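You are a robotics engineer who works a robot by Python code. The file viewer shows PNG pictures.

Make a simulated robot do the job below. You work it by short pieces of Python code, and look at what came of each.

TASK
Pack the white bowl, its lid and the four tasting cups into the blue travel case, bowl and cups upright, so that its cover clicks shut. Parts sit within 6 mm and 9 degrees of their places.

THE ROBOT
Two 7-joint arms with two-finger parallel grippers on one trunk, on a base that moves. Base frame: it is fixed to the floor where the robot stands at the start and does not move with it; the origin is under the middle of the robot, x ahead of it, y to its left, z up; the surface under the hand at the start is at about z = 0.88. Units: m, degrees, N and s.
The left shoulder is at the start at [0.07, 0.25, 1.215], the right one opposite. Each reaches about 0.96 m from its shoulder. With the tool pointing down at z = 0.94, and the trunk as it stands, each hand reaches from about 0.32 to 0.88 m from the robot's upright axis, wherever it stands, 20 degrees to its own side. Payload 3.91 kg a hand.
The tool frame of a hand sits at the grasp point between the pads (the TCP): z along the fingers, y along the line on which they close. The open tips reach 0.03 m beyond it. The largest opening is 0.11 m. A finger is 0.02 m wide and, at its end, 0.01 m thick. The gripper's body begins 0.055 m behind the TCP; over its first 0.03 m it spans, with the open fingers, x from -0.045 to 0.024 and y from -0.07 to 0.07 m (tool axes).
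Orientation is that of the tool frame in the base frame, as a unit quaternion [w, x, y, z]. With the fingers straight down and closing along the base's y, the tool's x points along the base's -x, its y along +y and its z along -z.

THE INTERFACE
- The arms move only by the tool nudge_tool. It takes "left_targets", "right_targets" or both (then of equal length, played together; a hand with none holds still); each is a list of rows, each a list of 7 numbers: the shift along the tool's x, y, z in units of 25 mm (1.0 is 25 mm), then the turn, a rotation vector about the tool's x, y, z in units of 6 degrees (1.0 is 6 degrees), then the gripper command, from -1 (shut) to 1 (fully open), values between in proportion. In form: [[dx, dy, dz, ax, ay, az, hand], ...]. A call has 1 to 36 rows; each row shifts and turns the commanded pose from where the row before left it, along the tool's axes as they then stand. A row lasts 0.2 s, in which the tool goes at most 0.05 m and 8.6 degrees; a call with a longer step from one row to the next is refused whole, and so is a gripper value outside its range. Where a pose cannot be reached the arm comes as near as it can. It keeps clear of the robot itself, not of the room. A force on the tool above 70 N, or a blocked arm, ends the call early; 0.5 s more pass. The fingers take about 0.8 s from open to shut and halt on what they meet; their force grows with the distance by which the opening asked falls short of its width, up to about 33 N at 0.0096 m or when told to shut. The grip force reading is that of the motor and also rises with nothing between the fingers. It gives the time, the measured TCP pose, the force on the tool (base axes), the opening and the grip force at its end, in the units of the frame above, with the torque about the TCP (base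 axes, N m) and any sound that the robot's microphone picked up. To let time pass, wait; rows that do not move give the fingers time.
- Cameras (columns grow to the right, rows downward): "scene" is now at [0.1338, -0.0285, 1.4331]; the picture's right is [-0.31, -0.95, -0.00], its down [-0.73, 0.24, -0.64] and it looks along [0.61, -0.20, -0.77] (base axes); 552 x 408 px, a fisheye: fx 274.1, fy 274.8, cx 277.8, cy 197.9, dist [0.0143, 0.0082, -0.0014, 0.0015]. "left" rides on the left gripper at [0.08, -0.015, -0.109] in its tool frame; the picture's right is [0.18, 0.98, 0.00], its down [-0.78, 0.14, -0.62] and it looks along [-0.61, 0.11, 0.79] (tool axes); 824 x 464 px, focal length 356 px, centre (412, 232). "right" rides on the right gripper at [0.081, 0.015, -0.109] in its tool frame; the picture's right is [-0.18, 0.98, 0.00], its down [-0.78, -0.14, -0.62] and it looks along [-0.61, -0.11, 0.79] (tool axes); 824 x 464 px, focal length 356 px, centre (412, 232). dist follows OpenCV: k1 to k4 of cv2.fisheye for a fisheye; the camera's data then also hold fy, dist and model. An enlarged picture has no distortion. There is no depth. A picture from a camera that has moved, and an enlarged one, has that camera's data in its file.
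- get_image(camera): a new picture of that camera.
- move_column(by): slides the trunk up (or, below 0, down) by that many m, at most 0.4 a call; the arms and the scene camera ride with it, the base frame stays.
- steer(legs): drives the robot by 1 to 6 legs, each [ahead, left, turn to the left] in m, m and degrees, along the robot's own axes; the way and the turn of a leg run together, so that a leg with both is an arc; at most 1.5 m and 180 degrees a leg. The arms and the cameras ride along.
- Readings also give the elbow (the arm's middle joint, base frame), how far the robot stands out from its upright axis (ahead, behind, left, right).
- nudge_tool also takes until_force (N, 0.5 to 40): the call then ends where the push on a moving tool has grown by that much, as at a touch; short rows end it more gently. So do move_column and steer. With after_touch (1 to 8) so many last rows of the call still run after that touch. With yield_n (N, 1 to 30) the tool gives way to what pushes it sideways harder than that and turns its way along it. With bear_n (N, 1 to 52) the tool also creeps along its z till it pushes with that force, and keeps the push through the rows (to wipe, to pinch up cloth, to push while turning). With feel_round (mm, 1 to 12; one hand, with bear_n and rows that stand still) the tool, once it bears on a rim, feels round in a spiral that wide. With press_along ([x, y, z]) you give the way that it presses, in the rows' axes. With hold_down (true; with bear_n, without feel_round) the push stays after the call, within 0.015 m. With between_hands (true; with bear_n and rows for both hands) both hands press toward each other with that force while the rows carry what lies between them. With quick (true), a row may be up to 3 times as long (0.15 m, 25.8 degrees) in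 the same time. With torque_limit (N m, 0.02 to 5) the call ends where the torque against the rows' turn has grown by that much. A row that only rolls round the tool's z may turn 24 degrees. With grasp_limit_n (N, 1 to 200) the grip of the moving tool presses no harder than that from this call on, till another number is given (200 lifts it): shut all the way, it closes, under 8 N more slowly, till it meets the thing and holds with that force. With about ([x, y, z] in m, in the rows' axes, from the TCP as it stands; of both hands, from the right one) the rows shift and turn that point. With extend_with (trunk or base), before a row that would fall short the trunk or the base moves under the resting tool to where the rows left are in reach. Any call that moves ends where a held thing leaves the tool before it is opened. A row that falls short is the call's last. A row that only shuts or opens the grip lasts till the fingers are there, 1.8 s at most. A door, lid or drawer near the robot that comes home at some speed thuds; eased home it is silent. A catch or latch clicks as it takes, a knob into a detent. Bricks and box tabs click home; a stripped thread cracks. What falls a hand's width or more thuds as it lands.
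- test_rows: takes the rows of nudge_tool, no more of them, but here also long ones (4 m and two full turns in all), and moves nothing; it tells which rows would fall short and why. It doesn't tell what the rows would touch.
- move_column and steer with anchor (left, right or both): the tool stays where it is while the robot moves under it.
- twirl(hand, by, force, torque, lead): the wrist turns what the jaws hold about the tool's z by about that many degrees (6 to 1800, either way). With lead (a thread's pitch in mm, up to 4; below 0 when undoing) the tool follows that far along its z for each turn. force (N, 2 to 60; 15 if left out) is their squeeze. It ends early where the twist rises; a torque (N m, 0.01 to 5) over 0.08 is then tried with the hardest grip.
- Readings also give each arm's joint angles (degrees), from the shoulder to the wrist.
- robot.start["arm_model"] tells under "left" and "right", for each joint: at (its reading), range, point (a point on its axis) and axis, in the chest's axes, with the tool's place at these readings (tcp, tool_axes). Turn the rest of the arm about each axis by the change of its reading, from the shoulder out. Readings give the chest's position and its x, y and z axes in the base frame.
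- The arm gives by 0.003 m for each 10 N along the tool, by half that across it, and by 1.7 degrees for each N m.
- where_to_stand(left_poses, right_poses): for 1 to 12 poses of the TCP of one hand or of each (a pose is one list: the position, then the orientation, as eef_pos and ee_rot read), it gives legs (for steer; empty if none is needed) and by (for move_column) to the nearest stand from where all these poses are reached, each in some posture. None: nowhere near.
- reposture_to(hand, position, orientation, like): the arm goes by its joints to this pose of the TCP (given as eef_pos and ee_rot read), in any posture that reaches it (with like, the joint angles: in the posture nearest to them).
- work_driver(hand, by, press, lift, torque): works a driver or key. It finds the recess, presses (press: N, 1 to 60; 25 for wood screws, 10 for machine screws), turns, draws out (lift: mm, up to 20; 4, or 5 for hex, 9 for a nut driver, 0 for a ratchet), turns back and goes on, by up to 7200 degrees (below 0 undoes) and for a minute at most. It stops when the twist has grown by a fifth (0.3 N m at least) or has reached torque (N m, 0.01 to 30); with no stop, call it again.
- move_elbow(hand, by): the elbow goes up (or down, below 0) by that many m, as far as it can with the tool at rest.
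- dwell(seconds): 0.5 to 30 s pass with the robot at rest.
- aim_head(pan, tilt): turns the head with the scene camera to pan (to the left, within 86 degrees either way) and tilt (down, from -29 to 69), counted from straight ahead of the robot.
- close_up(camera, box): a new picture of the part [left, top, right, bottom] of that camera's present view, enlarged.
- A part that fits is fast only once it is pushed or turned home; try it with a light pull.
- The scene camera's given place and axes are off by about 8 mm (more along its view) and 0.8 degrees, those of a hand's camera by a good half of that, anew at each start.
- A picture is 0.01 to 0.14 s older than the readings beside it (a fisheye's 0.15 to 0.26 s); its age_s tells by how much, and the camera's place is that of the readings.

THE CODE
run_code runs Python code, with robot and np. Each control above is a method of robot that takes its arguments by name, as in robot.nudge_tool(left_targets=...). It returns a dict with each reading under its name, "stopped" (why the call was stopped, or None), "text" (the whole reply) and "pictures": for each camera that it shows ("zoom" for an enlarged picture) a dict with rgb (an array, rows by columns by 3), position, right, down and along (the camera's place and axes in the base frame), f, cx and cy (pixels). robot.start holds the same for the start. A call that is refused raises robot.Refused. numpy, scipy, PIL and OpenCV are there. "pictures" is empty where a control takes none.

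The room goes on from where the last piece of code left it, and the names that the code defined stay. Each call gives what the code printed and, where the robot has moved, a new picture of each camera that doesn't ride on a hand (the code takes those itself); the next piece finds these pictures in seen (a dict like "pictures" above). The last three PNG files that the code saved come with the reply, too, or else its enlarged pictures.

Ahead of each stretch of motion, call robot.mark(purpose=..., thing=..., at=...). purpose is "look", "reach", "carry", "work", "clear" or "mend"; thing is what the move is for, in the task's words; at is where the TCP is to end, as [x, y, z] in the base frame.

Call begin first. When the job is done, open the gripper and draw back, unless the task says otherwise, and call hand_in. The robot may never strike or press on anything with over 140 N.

Request:
begin()

```text
The code runs in /workdir/runs/start0.
clock: 0.0
left_eef_pos: [0.4993, -0.0277, 1.2175]
left_ee_rot: [0.0, 0.0, 1.0, -0.001]
left_contact_force: [0.5, -0.9, -0.2]
left_moment: [-0.03, 0.03, -0.01]
left_opening: 0.1099
left_gripper_force: 0.0
left_joint angles: [108.4, 15.0, -82.7, 96.5, -70.9, 99.5, -95.7]
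left_elbow: [0.4407, 0.3332, 1.3405]
right_eef_pos: [0.3902, -0.4272, 1.1687]
right_ee_rot: [-0.001, 0.001, 1.0, 0.002]
right_contact_force: [0.2, 0.3, -0.1]
right_moment: [-0.01, 0.0, 0.02]
right_opening: 0.1102
right_gripper_force: 0.0
right_joint angles: [4.3, 105.4, 12.3, 125.4, -67.9, 94.1, -142.7]
right_elbow: [0.0814, -0.6333, 1.3246]
trunk travel left (down, up): [-0.65, 0.29]
robot x, y, heading: [0.0016, -0.0009, -0.2]
stands out: [0.545, 0.29, 0.397, 0.72]
chest position: [0.0037, -0.0023, 1.2149]
chest axes: [[1.0, 0.0, -0.0031], [0.0, 1.0, 0.0016], [0.0031, -0.0016, 1.0]]
head pan, tilt: [-18.2, 50.2]
at 0 s; pictures: scene
```

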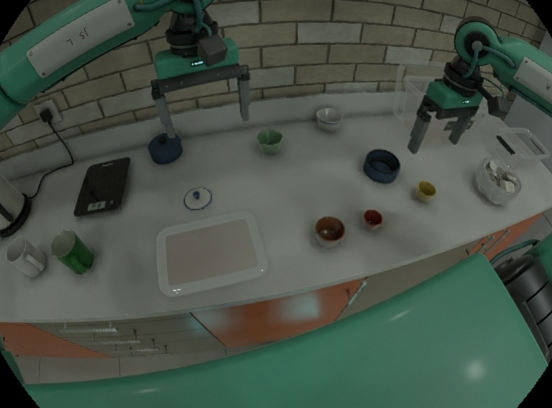

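```python
from PIL import Image
import cv2
print(robot.start.keys())
p=robot.start['pictures']['scene']
print({k:(v if k!='rgb' else v.shape) for k,v in p.items()})
print(robot.start['arm_model'])
Image.fromarray(p['rgb']).resize((1656,1224),Image.LANCZOS).save('scene.png')
L=robot.get_image(camera='left'); R=robot.get_image(camera='right')
print(L['text'])
l0=L['pictures']['left']; r0=R['pictures']['right']
Image.fromarray(l0['rgb']).resize((1648,928),Image.LANCZOS).save('left.png')
Image.fromarray(r0['rgb']).resize((1648,928),Image.LANCZOS).save('right.png')
print({k:(v if k!='rgb' else v.shape) for k,v in l0.items()})
print({k:(v if k!='rgb' else v.shape) for k,v in r0.items()})
```

```text
dict_keys(['stopped', 'text', 'clock', 'left_eef_pos', 'left_ee_rot', 'left_contact_force', 'left_moment', 'left_opening', 'left_gripper_force', 'left_joint angles', 'left_elbow', 'right_eef_pos', 'right_ee_rot', 'right_contact_force', 'right_moment', 'right_opening', 'right_gripper_force', 'right_joint angles', 'right_elbow', 'trunk travel left (down, up)', 'robot x, y, heading', 'stands out', 'chest position', 'chest axes', 'head pan, tilt', 'pictures', 'arm_model'])
{'position': array([ 0.1338, -0.0285,  1.4331]), 'right': array([-3.131e-01, -9.497e-01, -6.000e-04]), 'down': array([-0.7315,  0.2416, -0.6376]), 'along': array([ 0.6056, -0.1992, -0.7704]), 'f': 274.1, 'cx': 277.8, 'cy': 197.9, 'fy': 274.8, 'dist': array([ 0.0143,  0.0082, -0.0014,  0.0015]), 'model': 'fisheye', 'age_s': 0.229, 'rgb': (408, 552, 3)}
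{'left': {'at': [108.4, 14.99, -82.69, 96.46, -70.92, 99.47, -95.74], 'range': [[-66.0, 170.0], [-23.0, 147.0], [-147.0, 147.0], [2.0, 144.0], [-164.0, 164.0], [-115.0, 115.0], [-172.0, 172.0]], 'point': [[0.0662, 0.1764, 0.0003], [0.0662, 0.252, 0.0001], [0.1761, 0.2831, 0.037], [0.4365, 0.3365, 0.1272], [0.4668, 0.2233, 0.1536], [0.4915, -0.0235, 0.1959], [0.4919, -0.0236, 0.1409]], 'axis': [[0.0, -1.0, 0.0016], [-0.3186, 0.0015, 0.9479], [-0.9156, -0.2591, -0.3074], [0.3473, -0.1245, -0.9295], [-0.0983, 0.9809, -0.1681], [0.9949, 0.1008, 0.0065], [-0.0069, 0.0029, 1.0]], 'slides': [False, False, False, False, False, False, False], 'tcp': [0.4928, -0.024, 0.0059], 'tool_axes': [[-1.0, -0.0007, -0.0069], [-0.0007, 1.0, -0.0029], [0.0069, -0.0029, -1.0]]}, 'right': {'at': [4.31, 105.44, 12.3, 125.45, -67.86, 94.1, -142.67], 'range': [[-66.0, 170.0], [-23.0, 147.0], [-147.0, 147.0], [2.0, 144.0], [-164.0, 164.0], [-115.0, 115.0], [-172.0, 172.0]], 'point': [[0.0662, -0.1724, 0.0008], [0.0662, -0.248, 0.0009], [0.0637, -0.3636, 0.033], [0.077, -0.6323, 0.1134], [0.1817, -0.5756, 0.1297], [0.381, -0.4233, 0.1484], [0.3813, -0.4235, 0.0934]], 'axis': [[0.0, -1.0, 0.0016], [-0.9969, -0.0001, -0.0783], [-0.0209, -0.9635, 0.267], [-0.2861, 0.2616, 0.9218], [0.7925, 0.6053, 0.0742], [-0.6067, 0.7949, -0.005], [0.0052, -0.0024, -1.0]], 'slides': [False, False, False, False, False, False, False], 'tcp': [0.382, -0.4238, -0.0416], 'tool_axes': [[-1.0, -0.0003, -0.0052], [-0.0003, 1.0, -0.0024], [0.0052, -0.0024, -1.0]]}}
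taken
{'position': array([ 0.4201, -0.044 ,  1.3251]), 'right': array([-0.178 ,  0.9841,  0.0011]), 'down': array([0.7744, 0.1394, 0.6171]), 'along': array([ 0.6071,  0.1107, -0.7869]), 'f': 355.9, 'cx': 412.0, 'cy': 232.0, 'age_s': 0.108, 'rgb': (464, 824, 3)}
{'position': array([ 0.3093, -0.4119,  1.2788]), 'right': array([ 1.790e-01,  9.839e-01, -2.000e-04]), 'down': array([ 0.7766, -0.1412,  0.6141]), 'along': array([ 0.6041, -0.1101, -0.7892]), 'f': 355.9, 'cx': 412.0, 'cy': 232.0, 'age_s': 0.095, 'rgb': (464, 824, 3)}
at 0 s; pictures: scene.png, left.png, right.png
```

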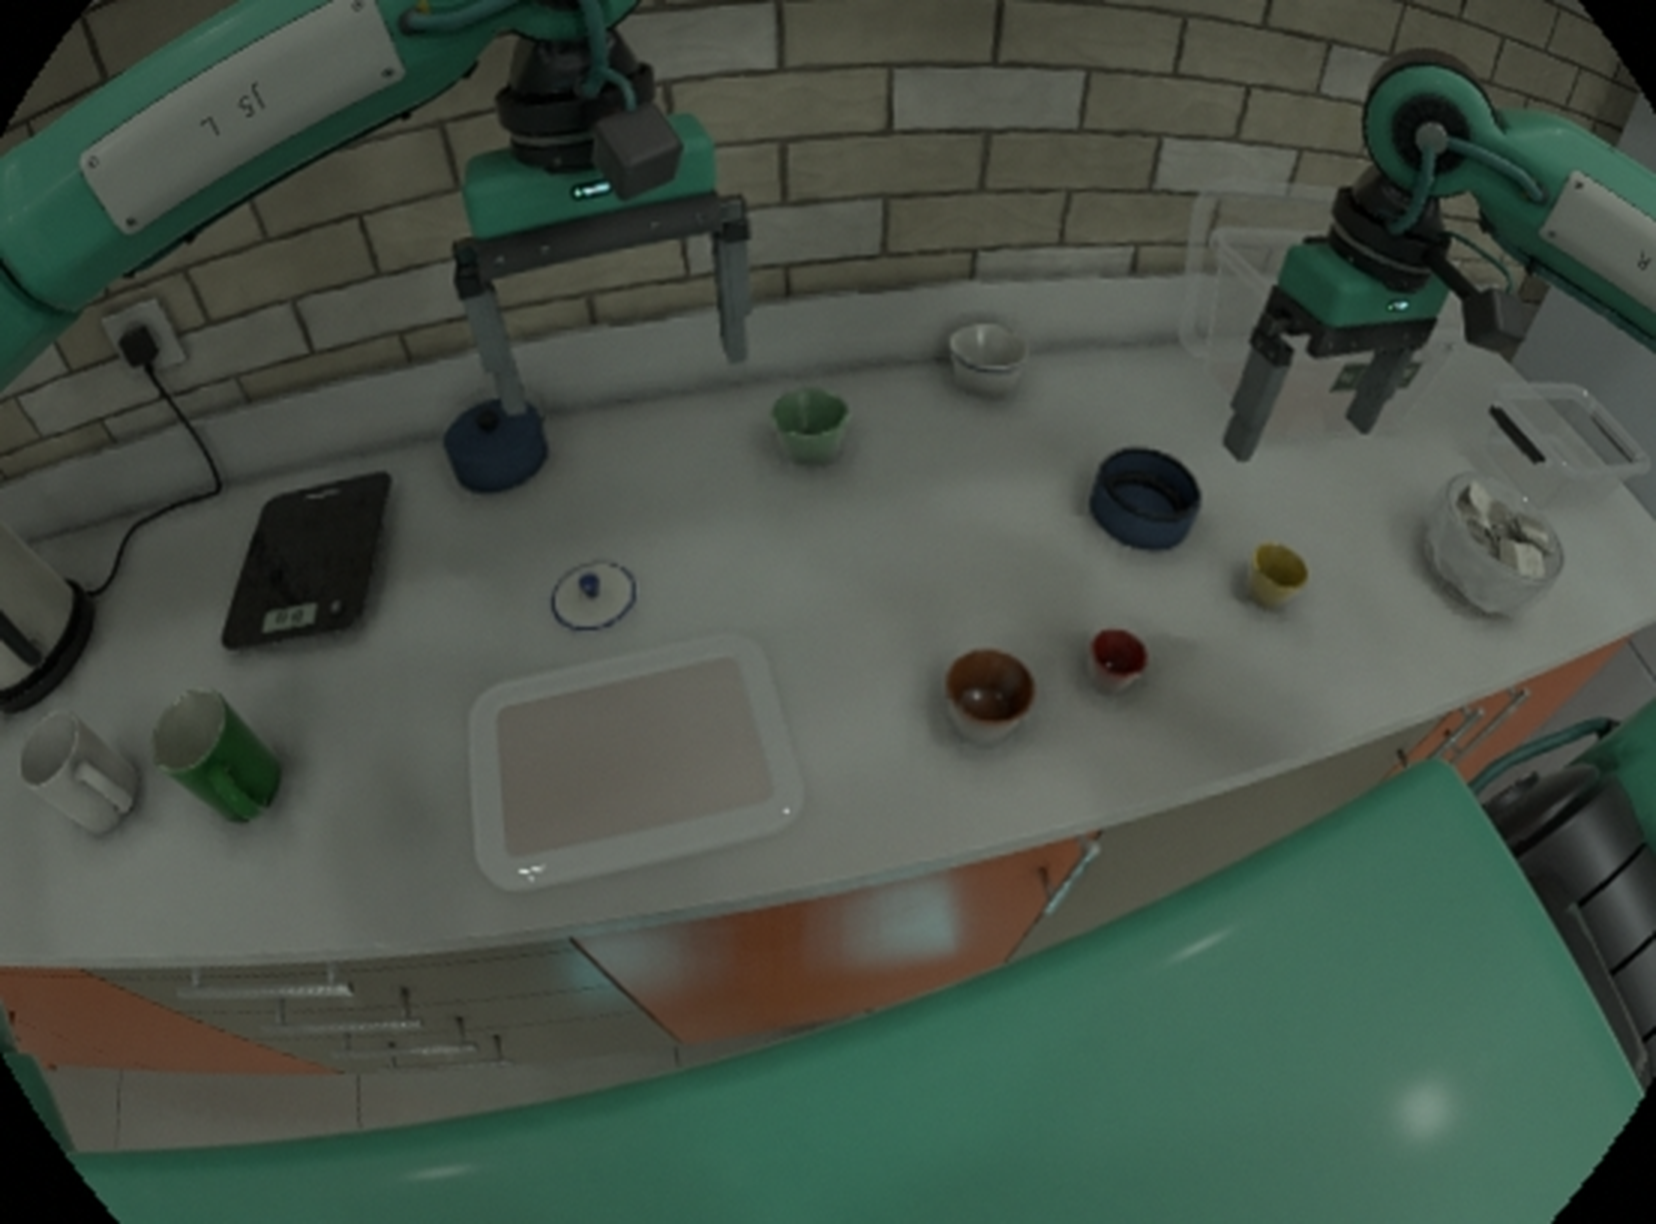

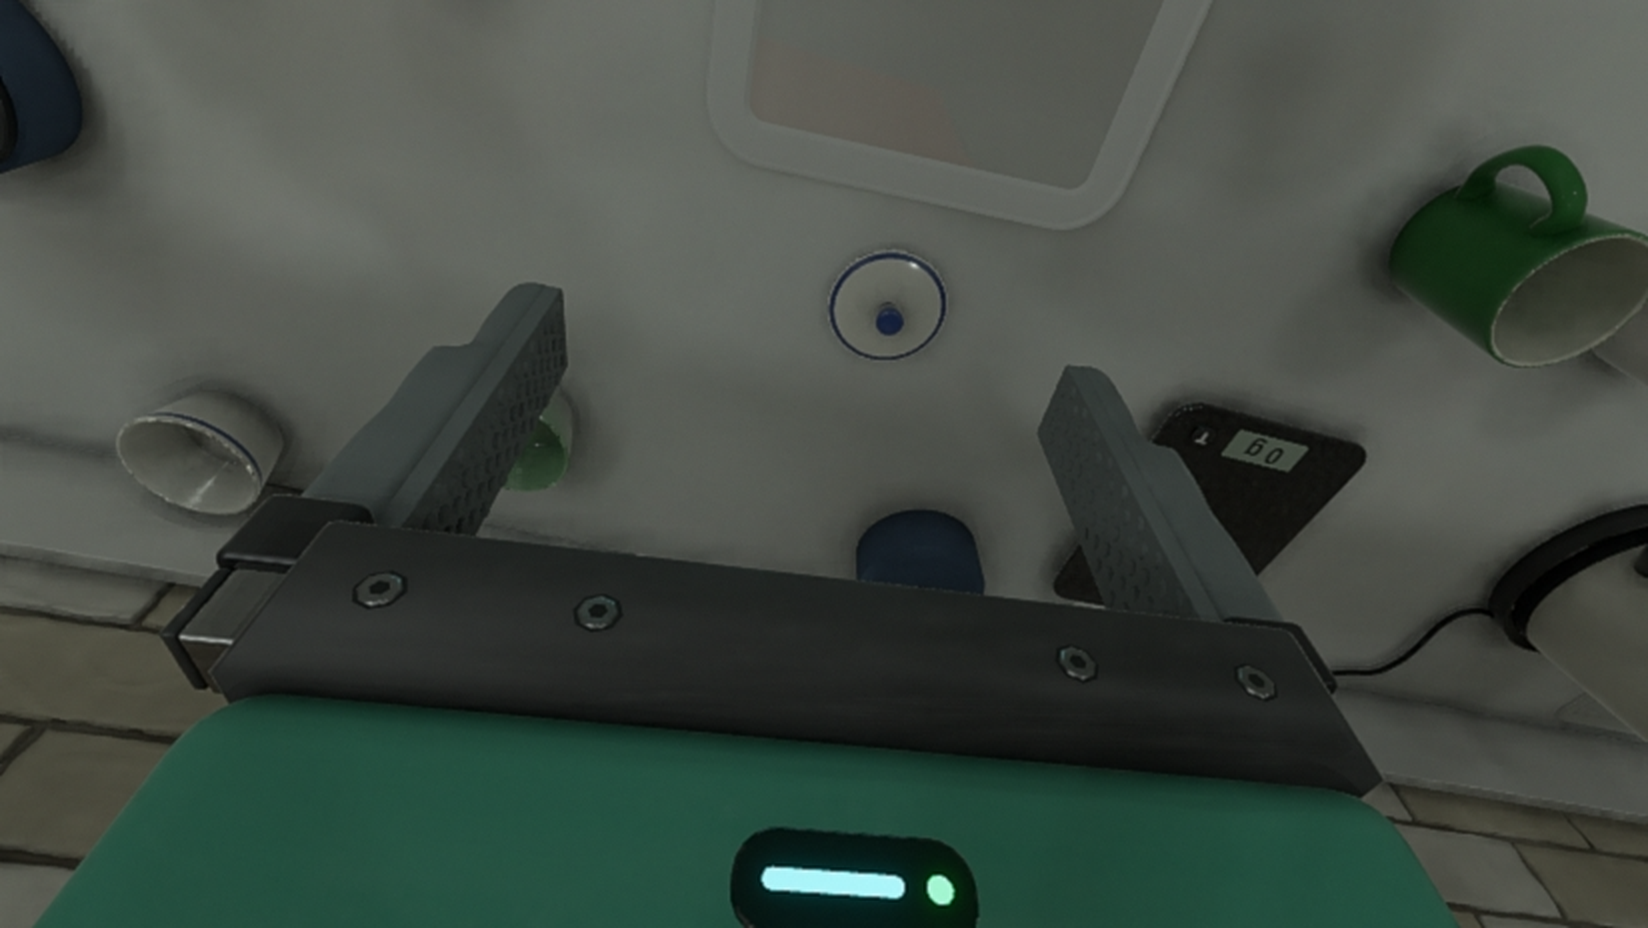

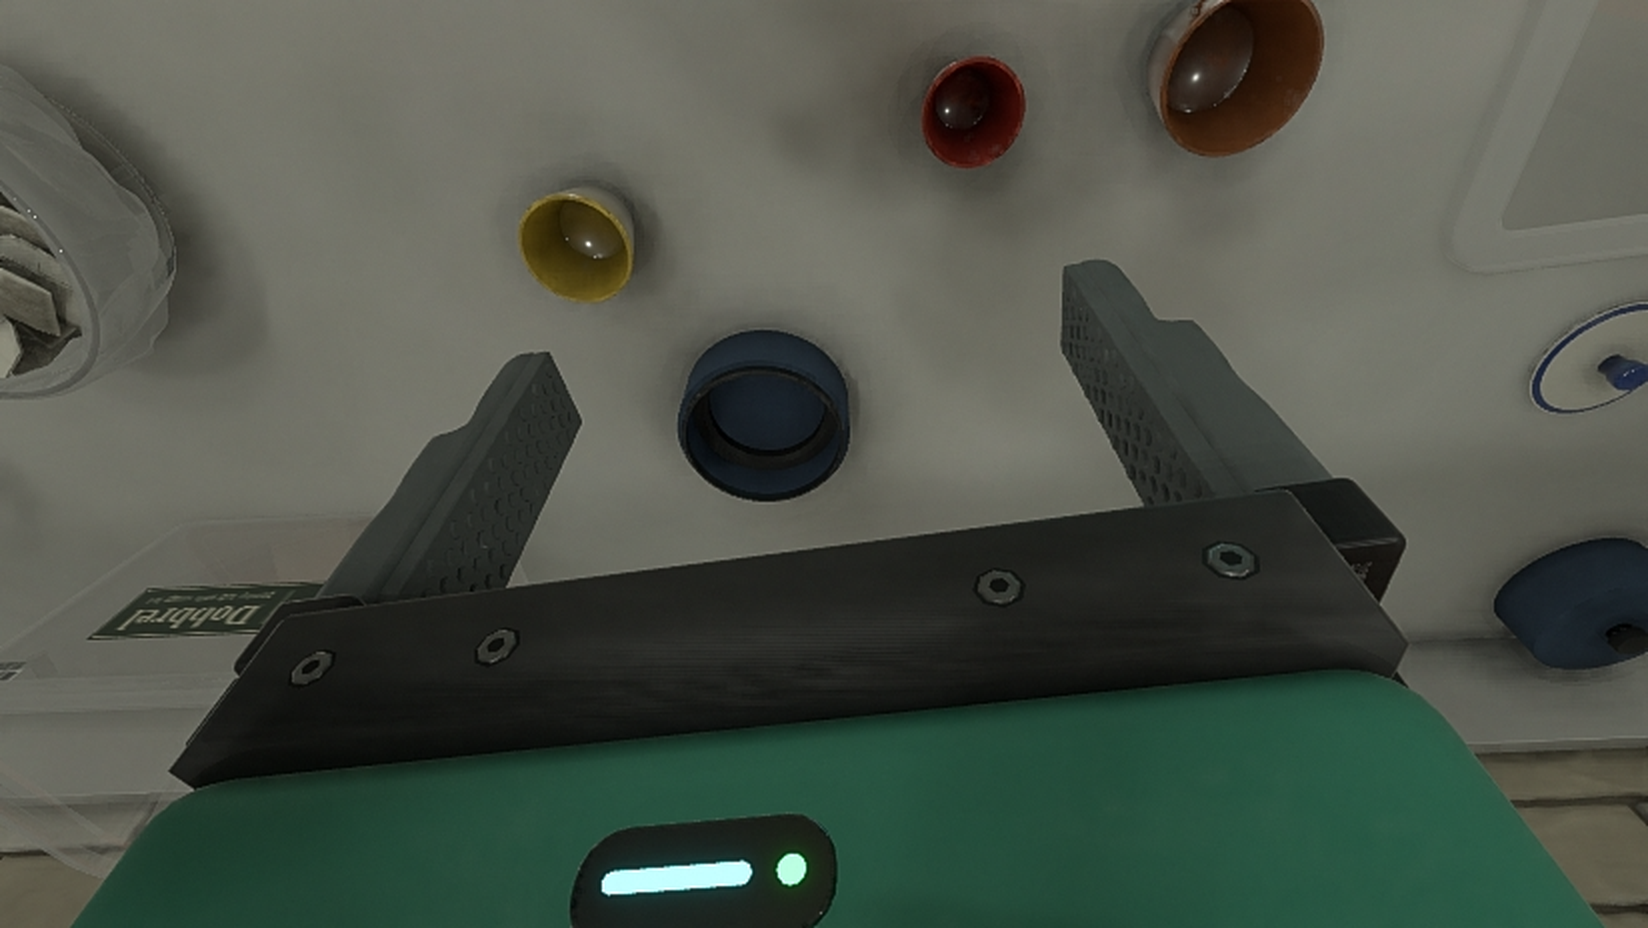

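```python
import pickle
Z={}
def cu(cam,cx,cy,h,name):
    r=robot.close_up(camera=cam,box=[int(cx-h),int(cy-h),int(cx+h),int(cy+h)])
    Z[name]=r['pictures']['zoom']; return Z[name]
def br(a,g=0.6):
    return (255*(a/255.)**g).astype(np.uint8)
loc={'bowl':(329,120),'green':(270,141),'cover':(165,148),'lid':(198,198),'case':(382,166),'brown':(330,232),'red':(373,220),'yellow':(426,192)}
for n,(x,y) in loc.items():
    z=cu('scene',x,y,32,'s_'+n)
print({k:(v if k!='rgb' else v.shape) for k,v in z.items()})
def sheet(names,fn,s=550,cols=2,g=0.7):
    rows=(len(names)+cols-1)//cols
    im=Image.new('RGB',(cols*s,rows*s))
    for i,n in enumerate(names):
        a=Z[n]['rgb']; im.paste(Image.fromarray(br(a,g)).resize((s,int(s*a.shape[0]/a.shape[1])),Image.LANCZOS),((i%cols)*s,(i//cols)*s))
    im.save(fn)
sheet(['s_bowl','s_green','s_cover','s_lid'],'a.png',s=700)
sheet(['s_case','s_brown','s_red','s_yellow'],'b.png',s=700)
```

```text
{'position': array([ 0.1338, -0.0285,  1.4331]), 'right': array([-3.131e-01, -9.497e-01, -6.000e-04]), 'down': array([-0.7315,  0.2416, -0.6376]), 'along': array([ 0.6056, -0.1992, -0.7704]), 'f': 1726.0, 'cx': -777.2, 'cy': 319.3, 'age_s': 0.229, 'rgb': (552, 552, 3)}
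at 0 s; pictures: a.png, b.png
```

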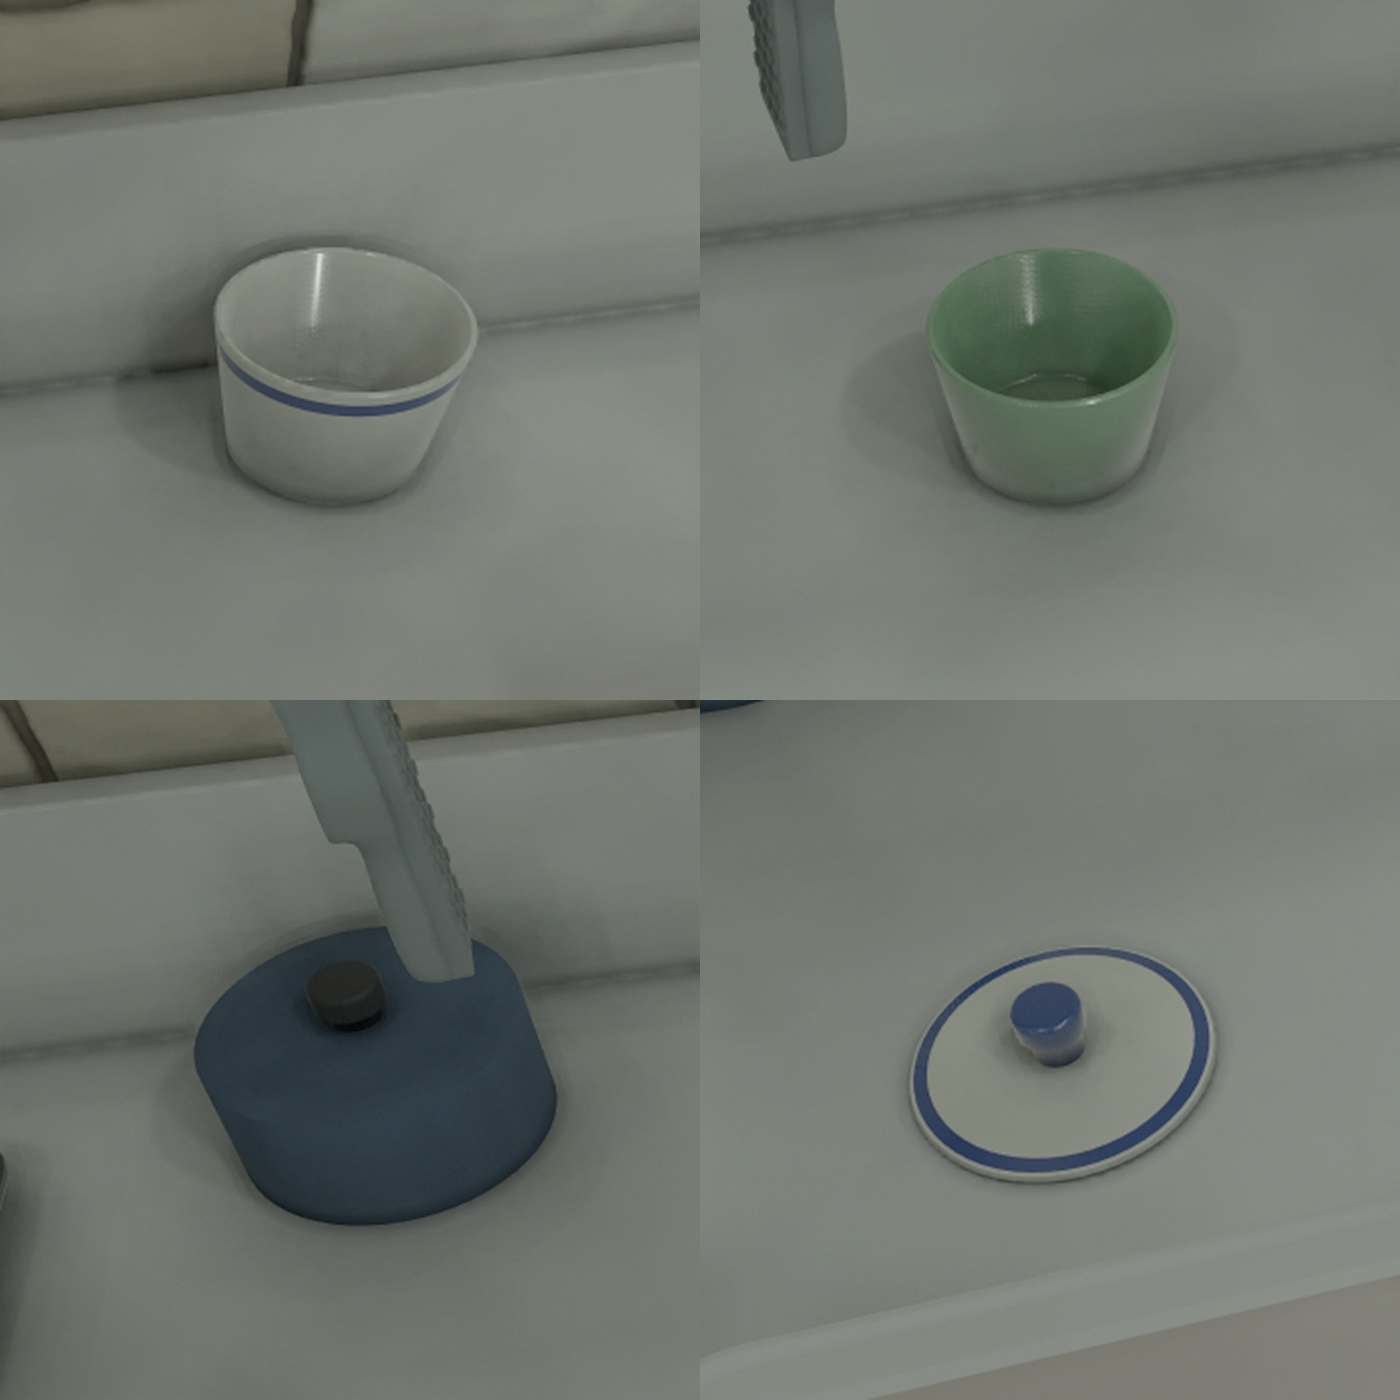

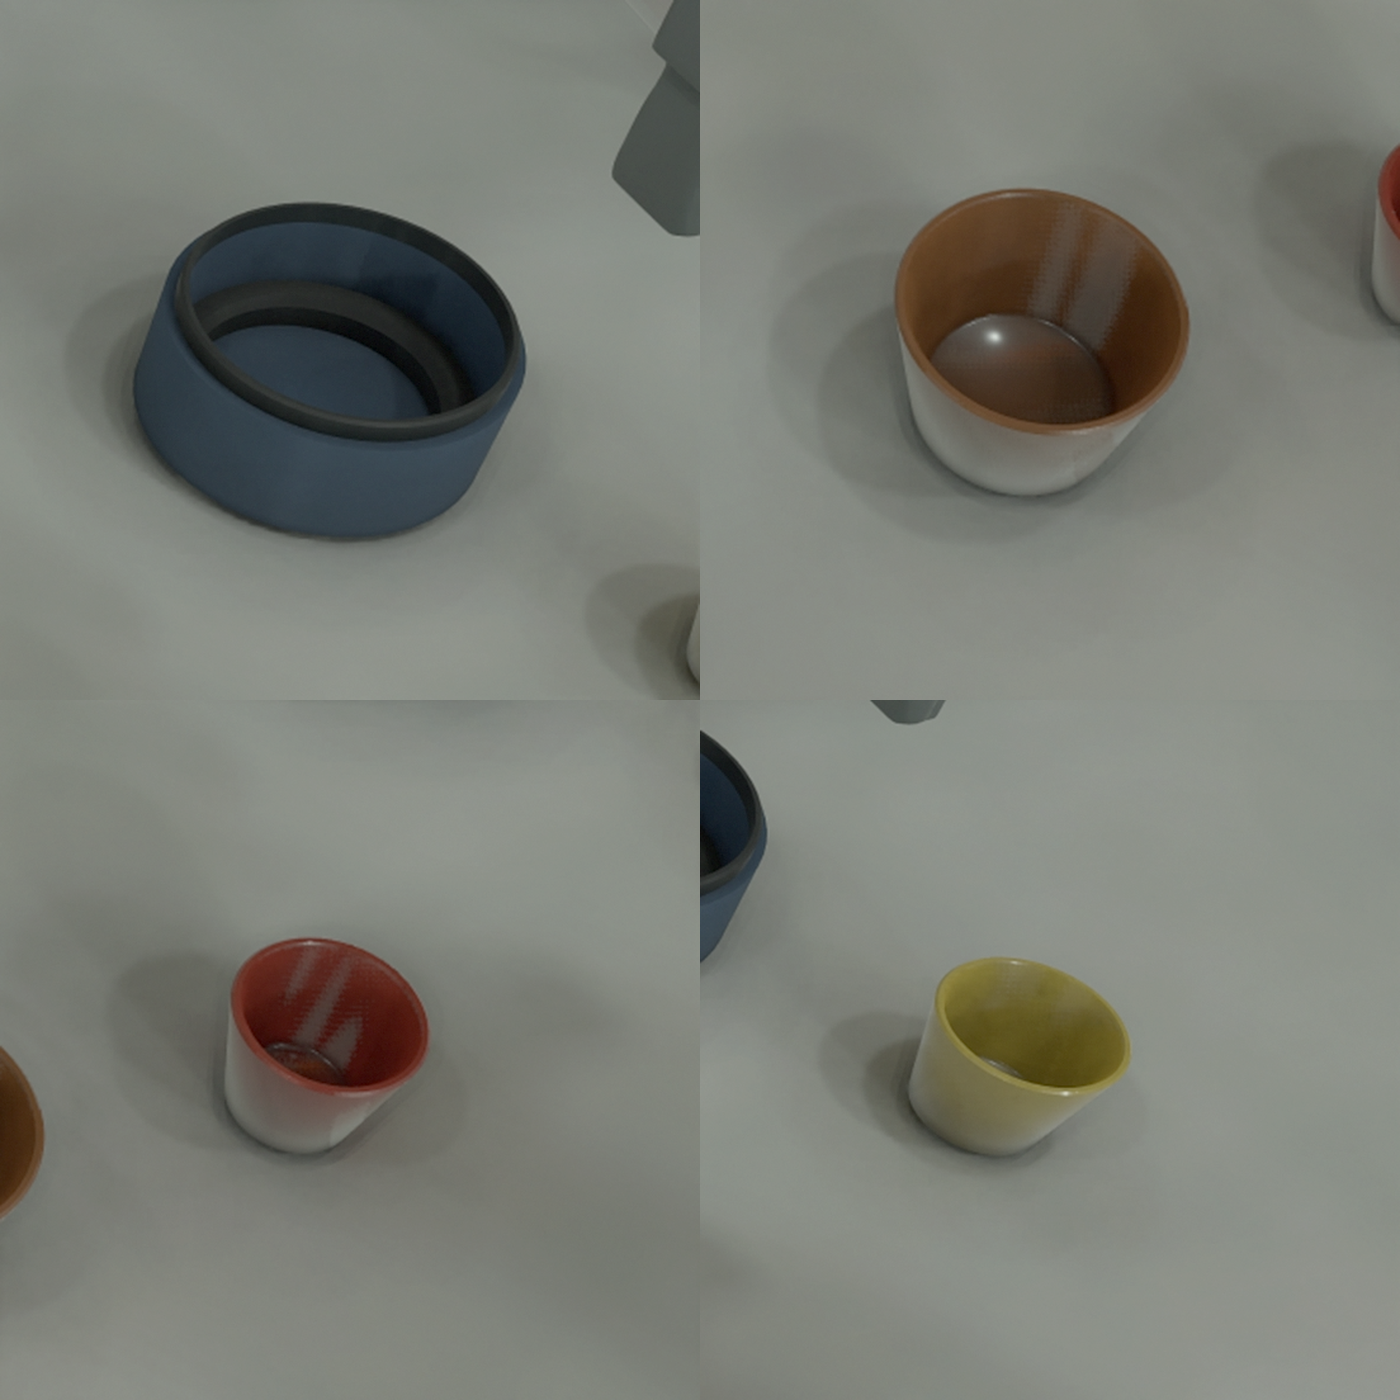

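```python
for n,(x,y,h) in {'case':(382,207,60),'yellow':(289,121,45),'red':(487,56,45),'brown':(618,55,55),'lid':(779,180,45),'cover':(779,300,45)}.items():
    cu('right',x,y,h,'r_'+n)
for n,(x,y,h) in {'bowl':(100,226,55),'lid':(444,152,45),'green':(268,222,45),'cover':(460,275,45),'case':(45,45,45)}.items():
    cu('left',x,y,h,'l_'+n)
print({k:(v if k!='rgb' else v.shape) for k,v in Z['l_bowl'].items()})
sheet(['r_case','r_yellow','r_red','r_brown'],'a.png',s=700)
sheet(['r_lid','r_cover','l_bowl','l_lid'],'b.png',s=700)
sheet(['l_green','l_cover','l_case'],'c.png',s=700)
```

```text
{'position': array([ 0.4201, -0.044 ,  1.3251]), 'right': array([-0.178 ,  0.9841,  0.0011]), 'down': array([0.7744, 0.1394, 0.6171]), 'along': array([ 0.6071,  0.1107, -0.7869]), 'f': 1501.3, 'cx': 1728.1, 'cy': 257.3, 'age_s': 0.108, 'rgb': (464, 824, 3)}
at 0 s; pictures: a.png, b.png, c.png
```

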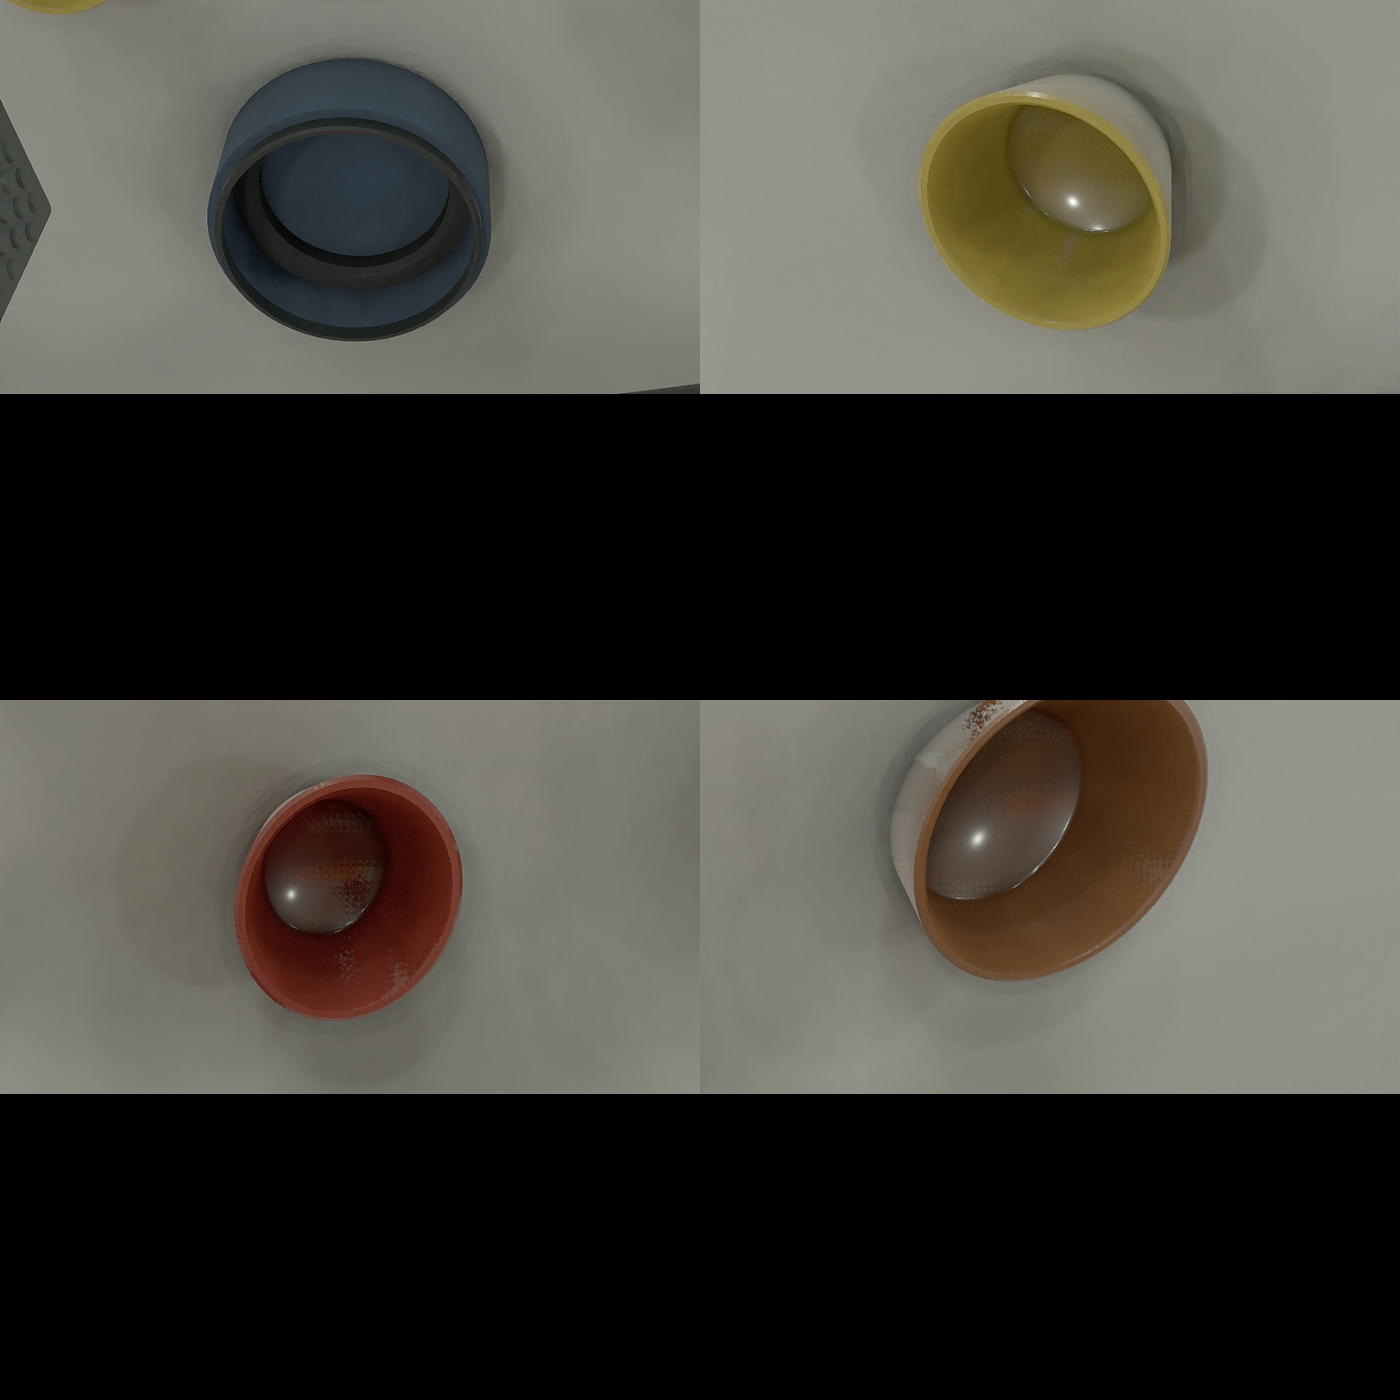

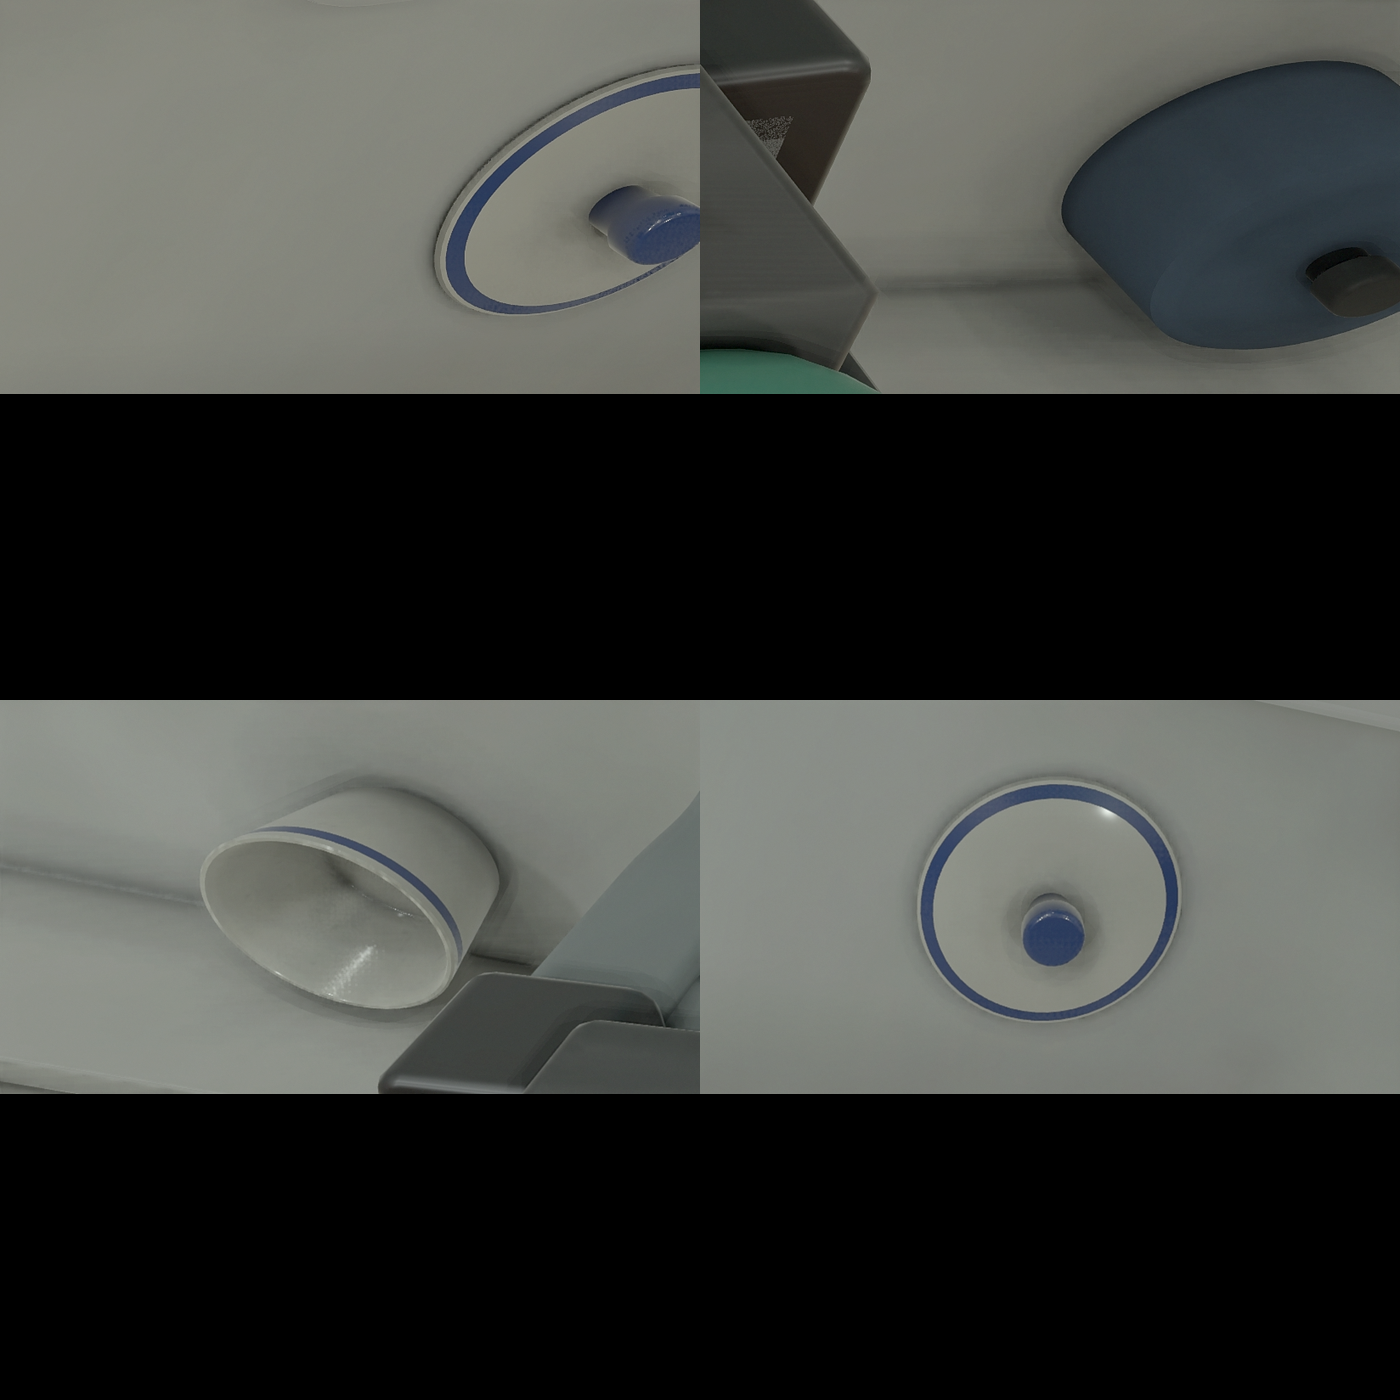

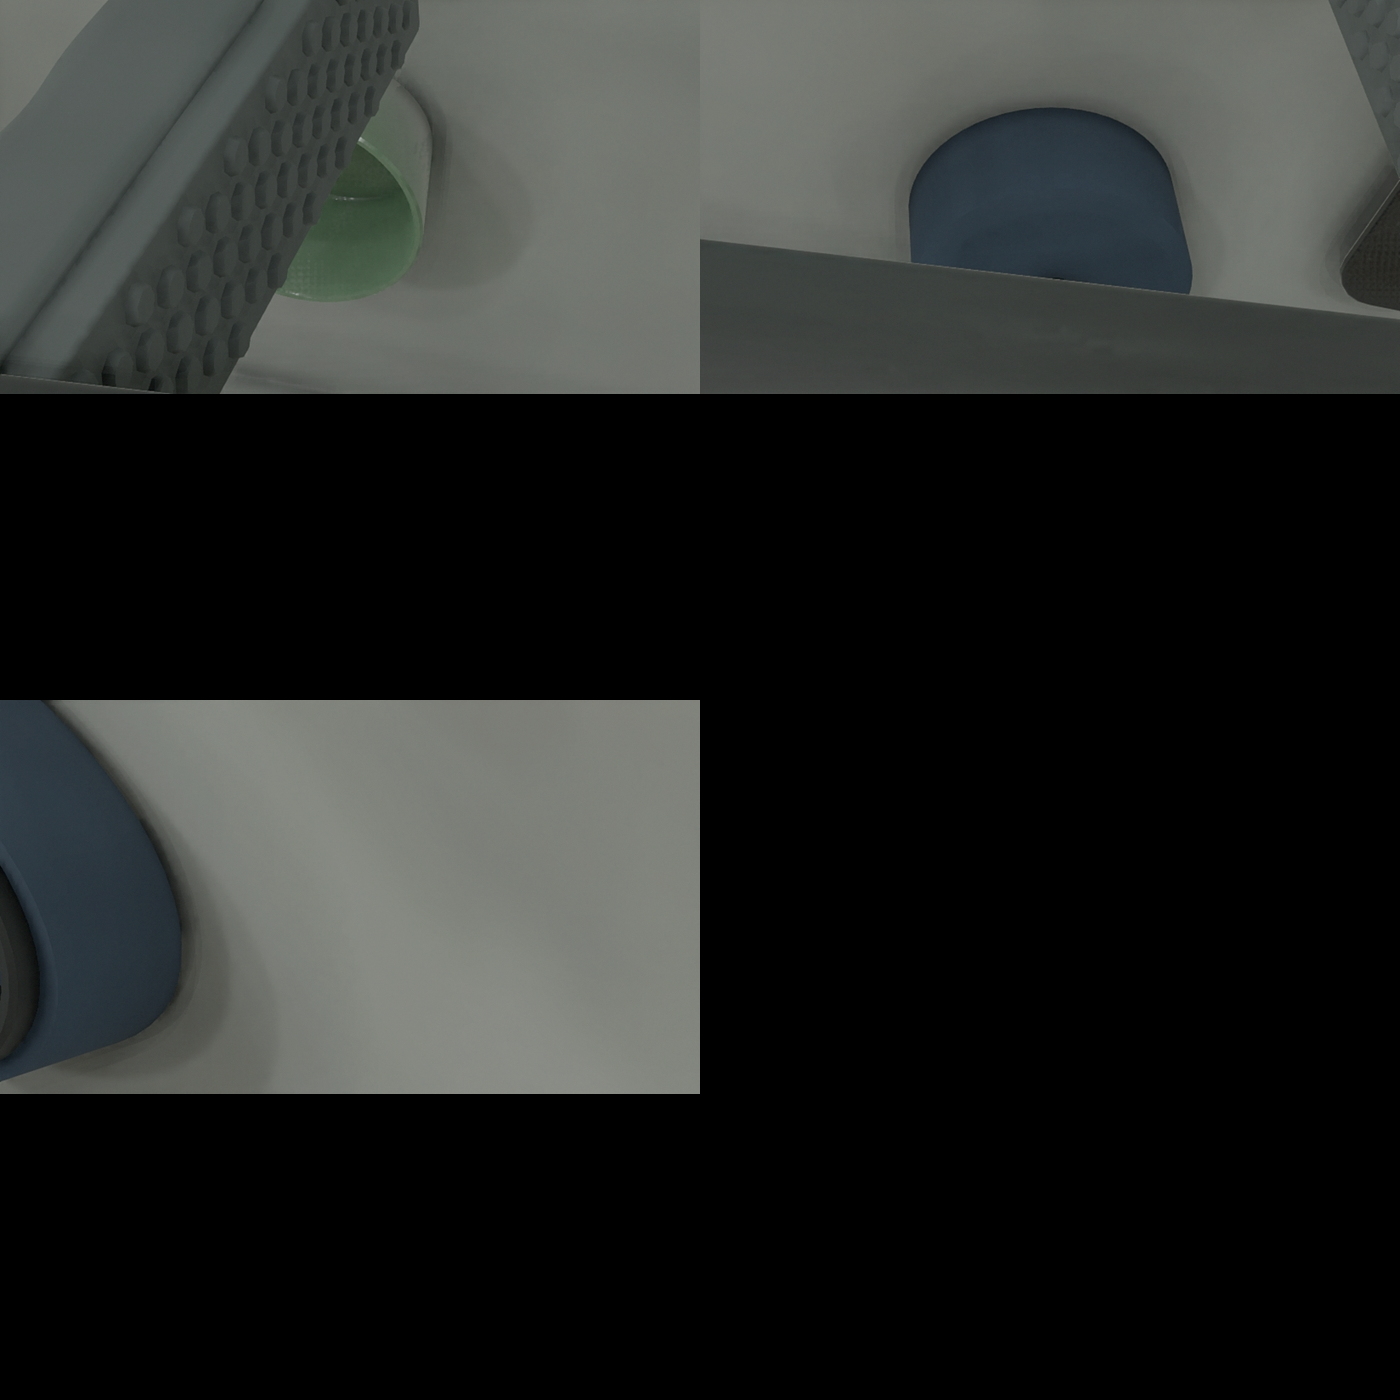

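```python
from scipy.optimize import least_squares
from scipy.spatial.transform import Rotation as Rot
from scipy.ndimage import map_coordinates, gaussian_filter
np.set_printoptions(precision=4,suppress=True,linewidth=150)
def proj(c,P):
    d=np.atleast_2d(P)-c['position']
    z=d@c['along']
    return np.stack([c['cx']+c['f']*(d@c['right'])/z, c['cy']+c['f']*(d@c['down'])/z],1)
def ray(c,uv):
    uv=np.atleast_2d(uv).astype(float)
    return c['along']+np.outer((uv[:,0]-c['cx'])/c['f'],c['right'])+np.outer((uv[:,1]-c['cy'])/c['f'],c['down'])
def onz(c,uv,z):
    d=ray(c,uv); t=(z-c['position'][2])/d[:,2]
    return c['position']+d*t[:,None]
def circ(x,y,z,r,a=None):
    if a is None: a=np.linspace(0,2*np.pi,120,endpoint=False)
    return np.stack([x+r*np.cos(a),y+r*np.sin(a),np.full(len(a),z)],1)
def tile(n,pts,ox=0,oy=0,s=700):
    k=Z[n]['rgb'].shape[1]/s
    return (np.array(pts,float)-[ox,oy])*k
M={}
M['s_bowl']=dict(top=tile('s_bowl',[(215,310),(330,247),(478,333),(365,403),(250,265),(420,272),(440,391),(260,371)]),bot=tile('s_bowl',[(229,455),(270,490),(333,503),(385,492),(415,468)]))
M['s_green']=dict(top=tile('s_green',[(927,325),(1058,248),(1178,320),(1055,409),(970,273),(1140,270),(970,389),(1140,384)],700),bot=tile('s_green',[(968,462),(1005,491),(1060,502),(1110,492),(1147,458)],700))
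M['s_brown']=dict(top=tile('s_brown',[(895,295),(1025,188),(1189,325),(1060,435),(940,214),(1130,226),(1150,407),(950,395)],700),bot=tile('s_brown',[(912,415),(955,470),(1025,494),(1075,484),(1108,460)],700))
M['s_red']=dict(top=tile('s_red',[(230,1000),(310,938),(430,1035),(350,1096),(255,957),(390,968),(410,1077),(265,1063)],0,700),bot=tile('s_red',[(226,1100),(250,1136),(298,1152),(330,1146)],0,700))
M['s_yellow']=dict(top=tile('s_yellow',[(936,1000),(1005,957),(1131,1050),(1065,1096),(960,966),(1085,987),(1115,1082),(975,1059)],700,700),bot=tile('s_yellow',[(910,1095),(935,1131),(995,1155),(1030,1150)],700,700))
M['s_case']=dict(top=tile('s_case',[(175,290),(305,202),(521,355),(385,428),(210,227),(440,245),(490,400),(240,380)]),bot=tile('s_case',[(134,385),(160,452),(240,515),(345,538),(420,523),(465,483)]))
M['s_cover']=dict(top=tile('s_cover',[(194,1050),(215,1000),(290,947),(380,927),(480,940),(515,972),(215,1100)],0,700),bot=tile('s_cover',[(255,1185),(300,1215),(365,1225),(460,1205),(530,1155),(556,1100)],0,700))
def fit1(n,zt=0.88):
    c=Z[n]; m=M[n]
    def res(p):
        x,y,h,rt,rb=p
        a=onz(c,m['top'],zt+h); b=onz(c,m['bot'],zt)
        return np.r_[np.hypot(a[:,0]-x,a[:,1]-y)-rt,np.hypot(b[:,0]-x,b[:,1]-y)-rb]
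    c0=onz(c,m['top'],zt+.045).mean(0)
    s=least_squares(res,[c0[0],c0[1],.045,.04,.03]); return s.x,np.abs(s.fun).max()
for n in M: print(n,*fit1(n))
```

```text
s_bowl [ 0.8149 -0.4375  0.0488  0.0447  0.0335] 0.0026149880120038757
s_green [ 0.7628 -0.2116  0.0448  0.039   0.0305] 0.0008739836273767704
s_brown [ 0.4141 -0.2457  0.0402  0.0338  0.0264] 0.0005390014285777123
s_red [ 0.4094 -0.3593  0.0377  0.0234  0.0155] 0.0006053241832215568
s_yellow [ 0.4391 -0.5652  0.039   0.0285  0.0215] 0.000986032274286272
s_case [ 0.5711 -0.4949  0.0438  0.0497  0.0518] 0.0020289311364274365
s_cover [0.8591 0.1114 0.0444 0.0538 0.053 ] 0.0007511240662590041
at 0 s; pictures: none, as the robot has not moved
```

```python
def save(n,fn,k=2,g=0.7,circs=[],pts=None,src=None):
    c=Z[n] if src is None else src
    a=br(c['rgb'],g); a=cv2.resize(a,None,fx=k,fy=k,interpolation=cv2.INTER_CUBIC)
    for cc in circs:
        for u in proj(c,circ(*cc)):
            cv2.circle(a,(int(round(u[0]*k)),int(round(u[1]*k))),1,(255,0,0),-1)
    if pts is not None:
        for u in pts: cv2.circle(a,(int(round(u[0]*k)),int(round(u[1]*k))),2,(0,255,0),-1)
    if fn: Image.fromarray(a).save(fn)
    return a
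cu('scene',198,198,19,'s_lid2'); cu('scene',165,148,22,'s_cover2'); cu('scene',382,166,23,'s_case2')
save('s_lid2','a.png',2); save('s_cover2','b.png',2,g=0.5); save('s_case2','c.png',2,g=0.5)
```

```text
at 0 s; pictures: a.png, b.png, c.png
```

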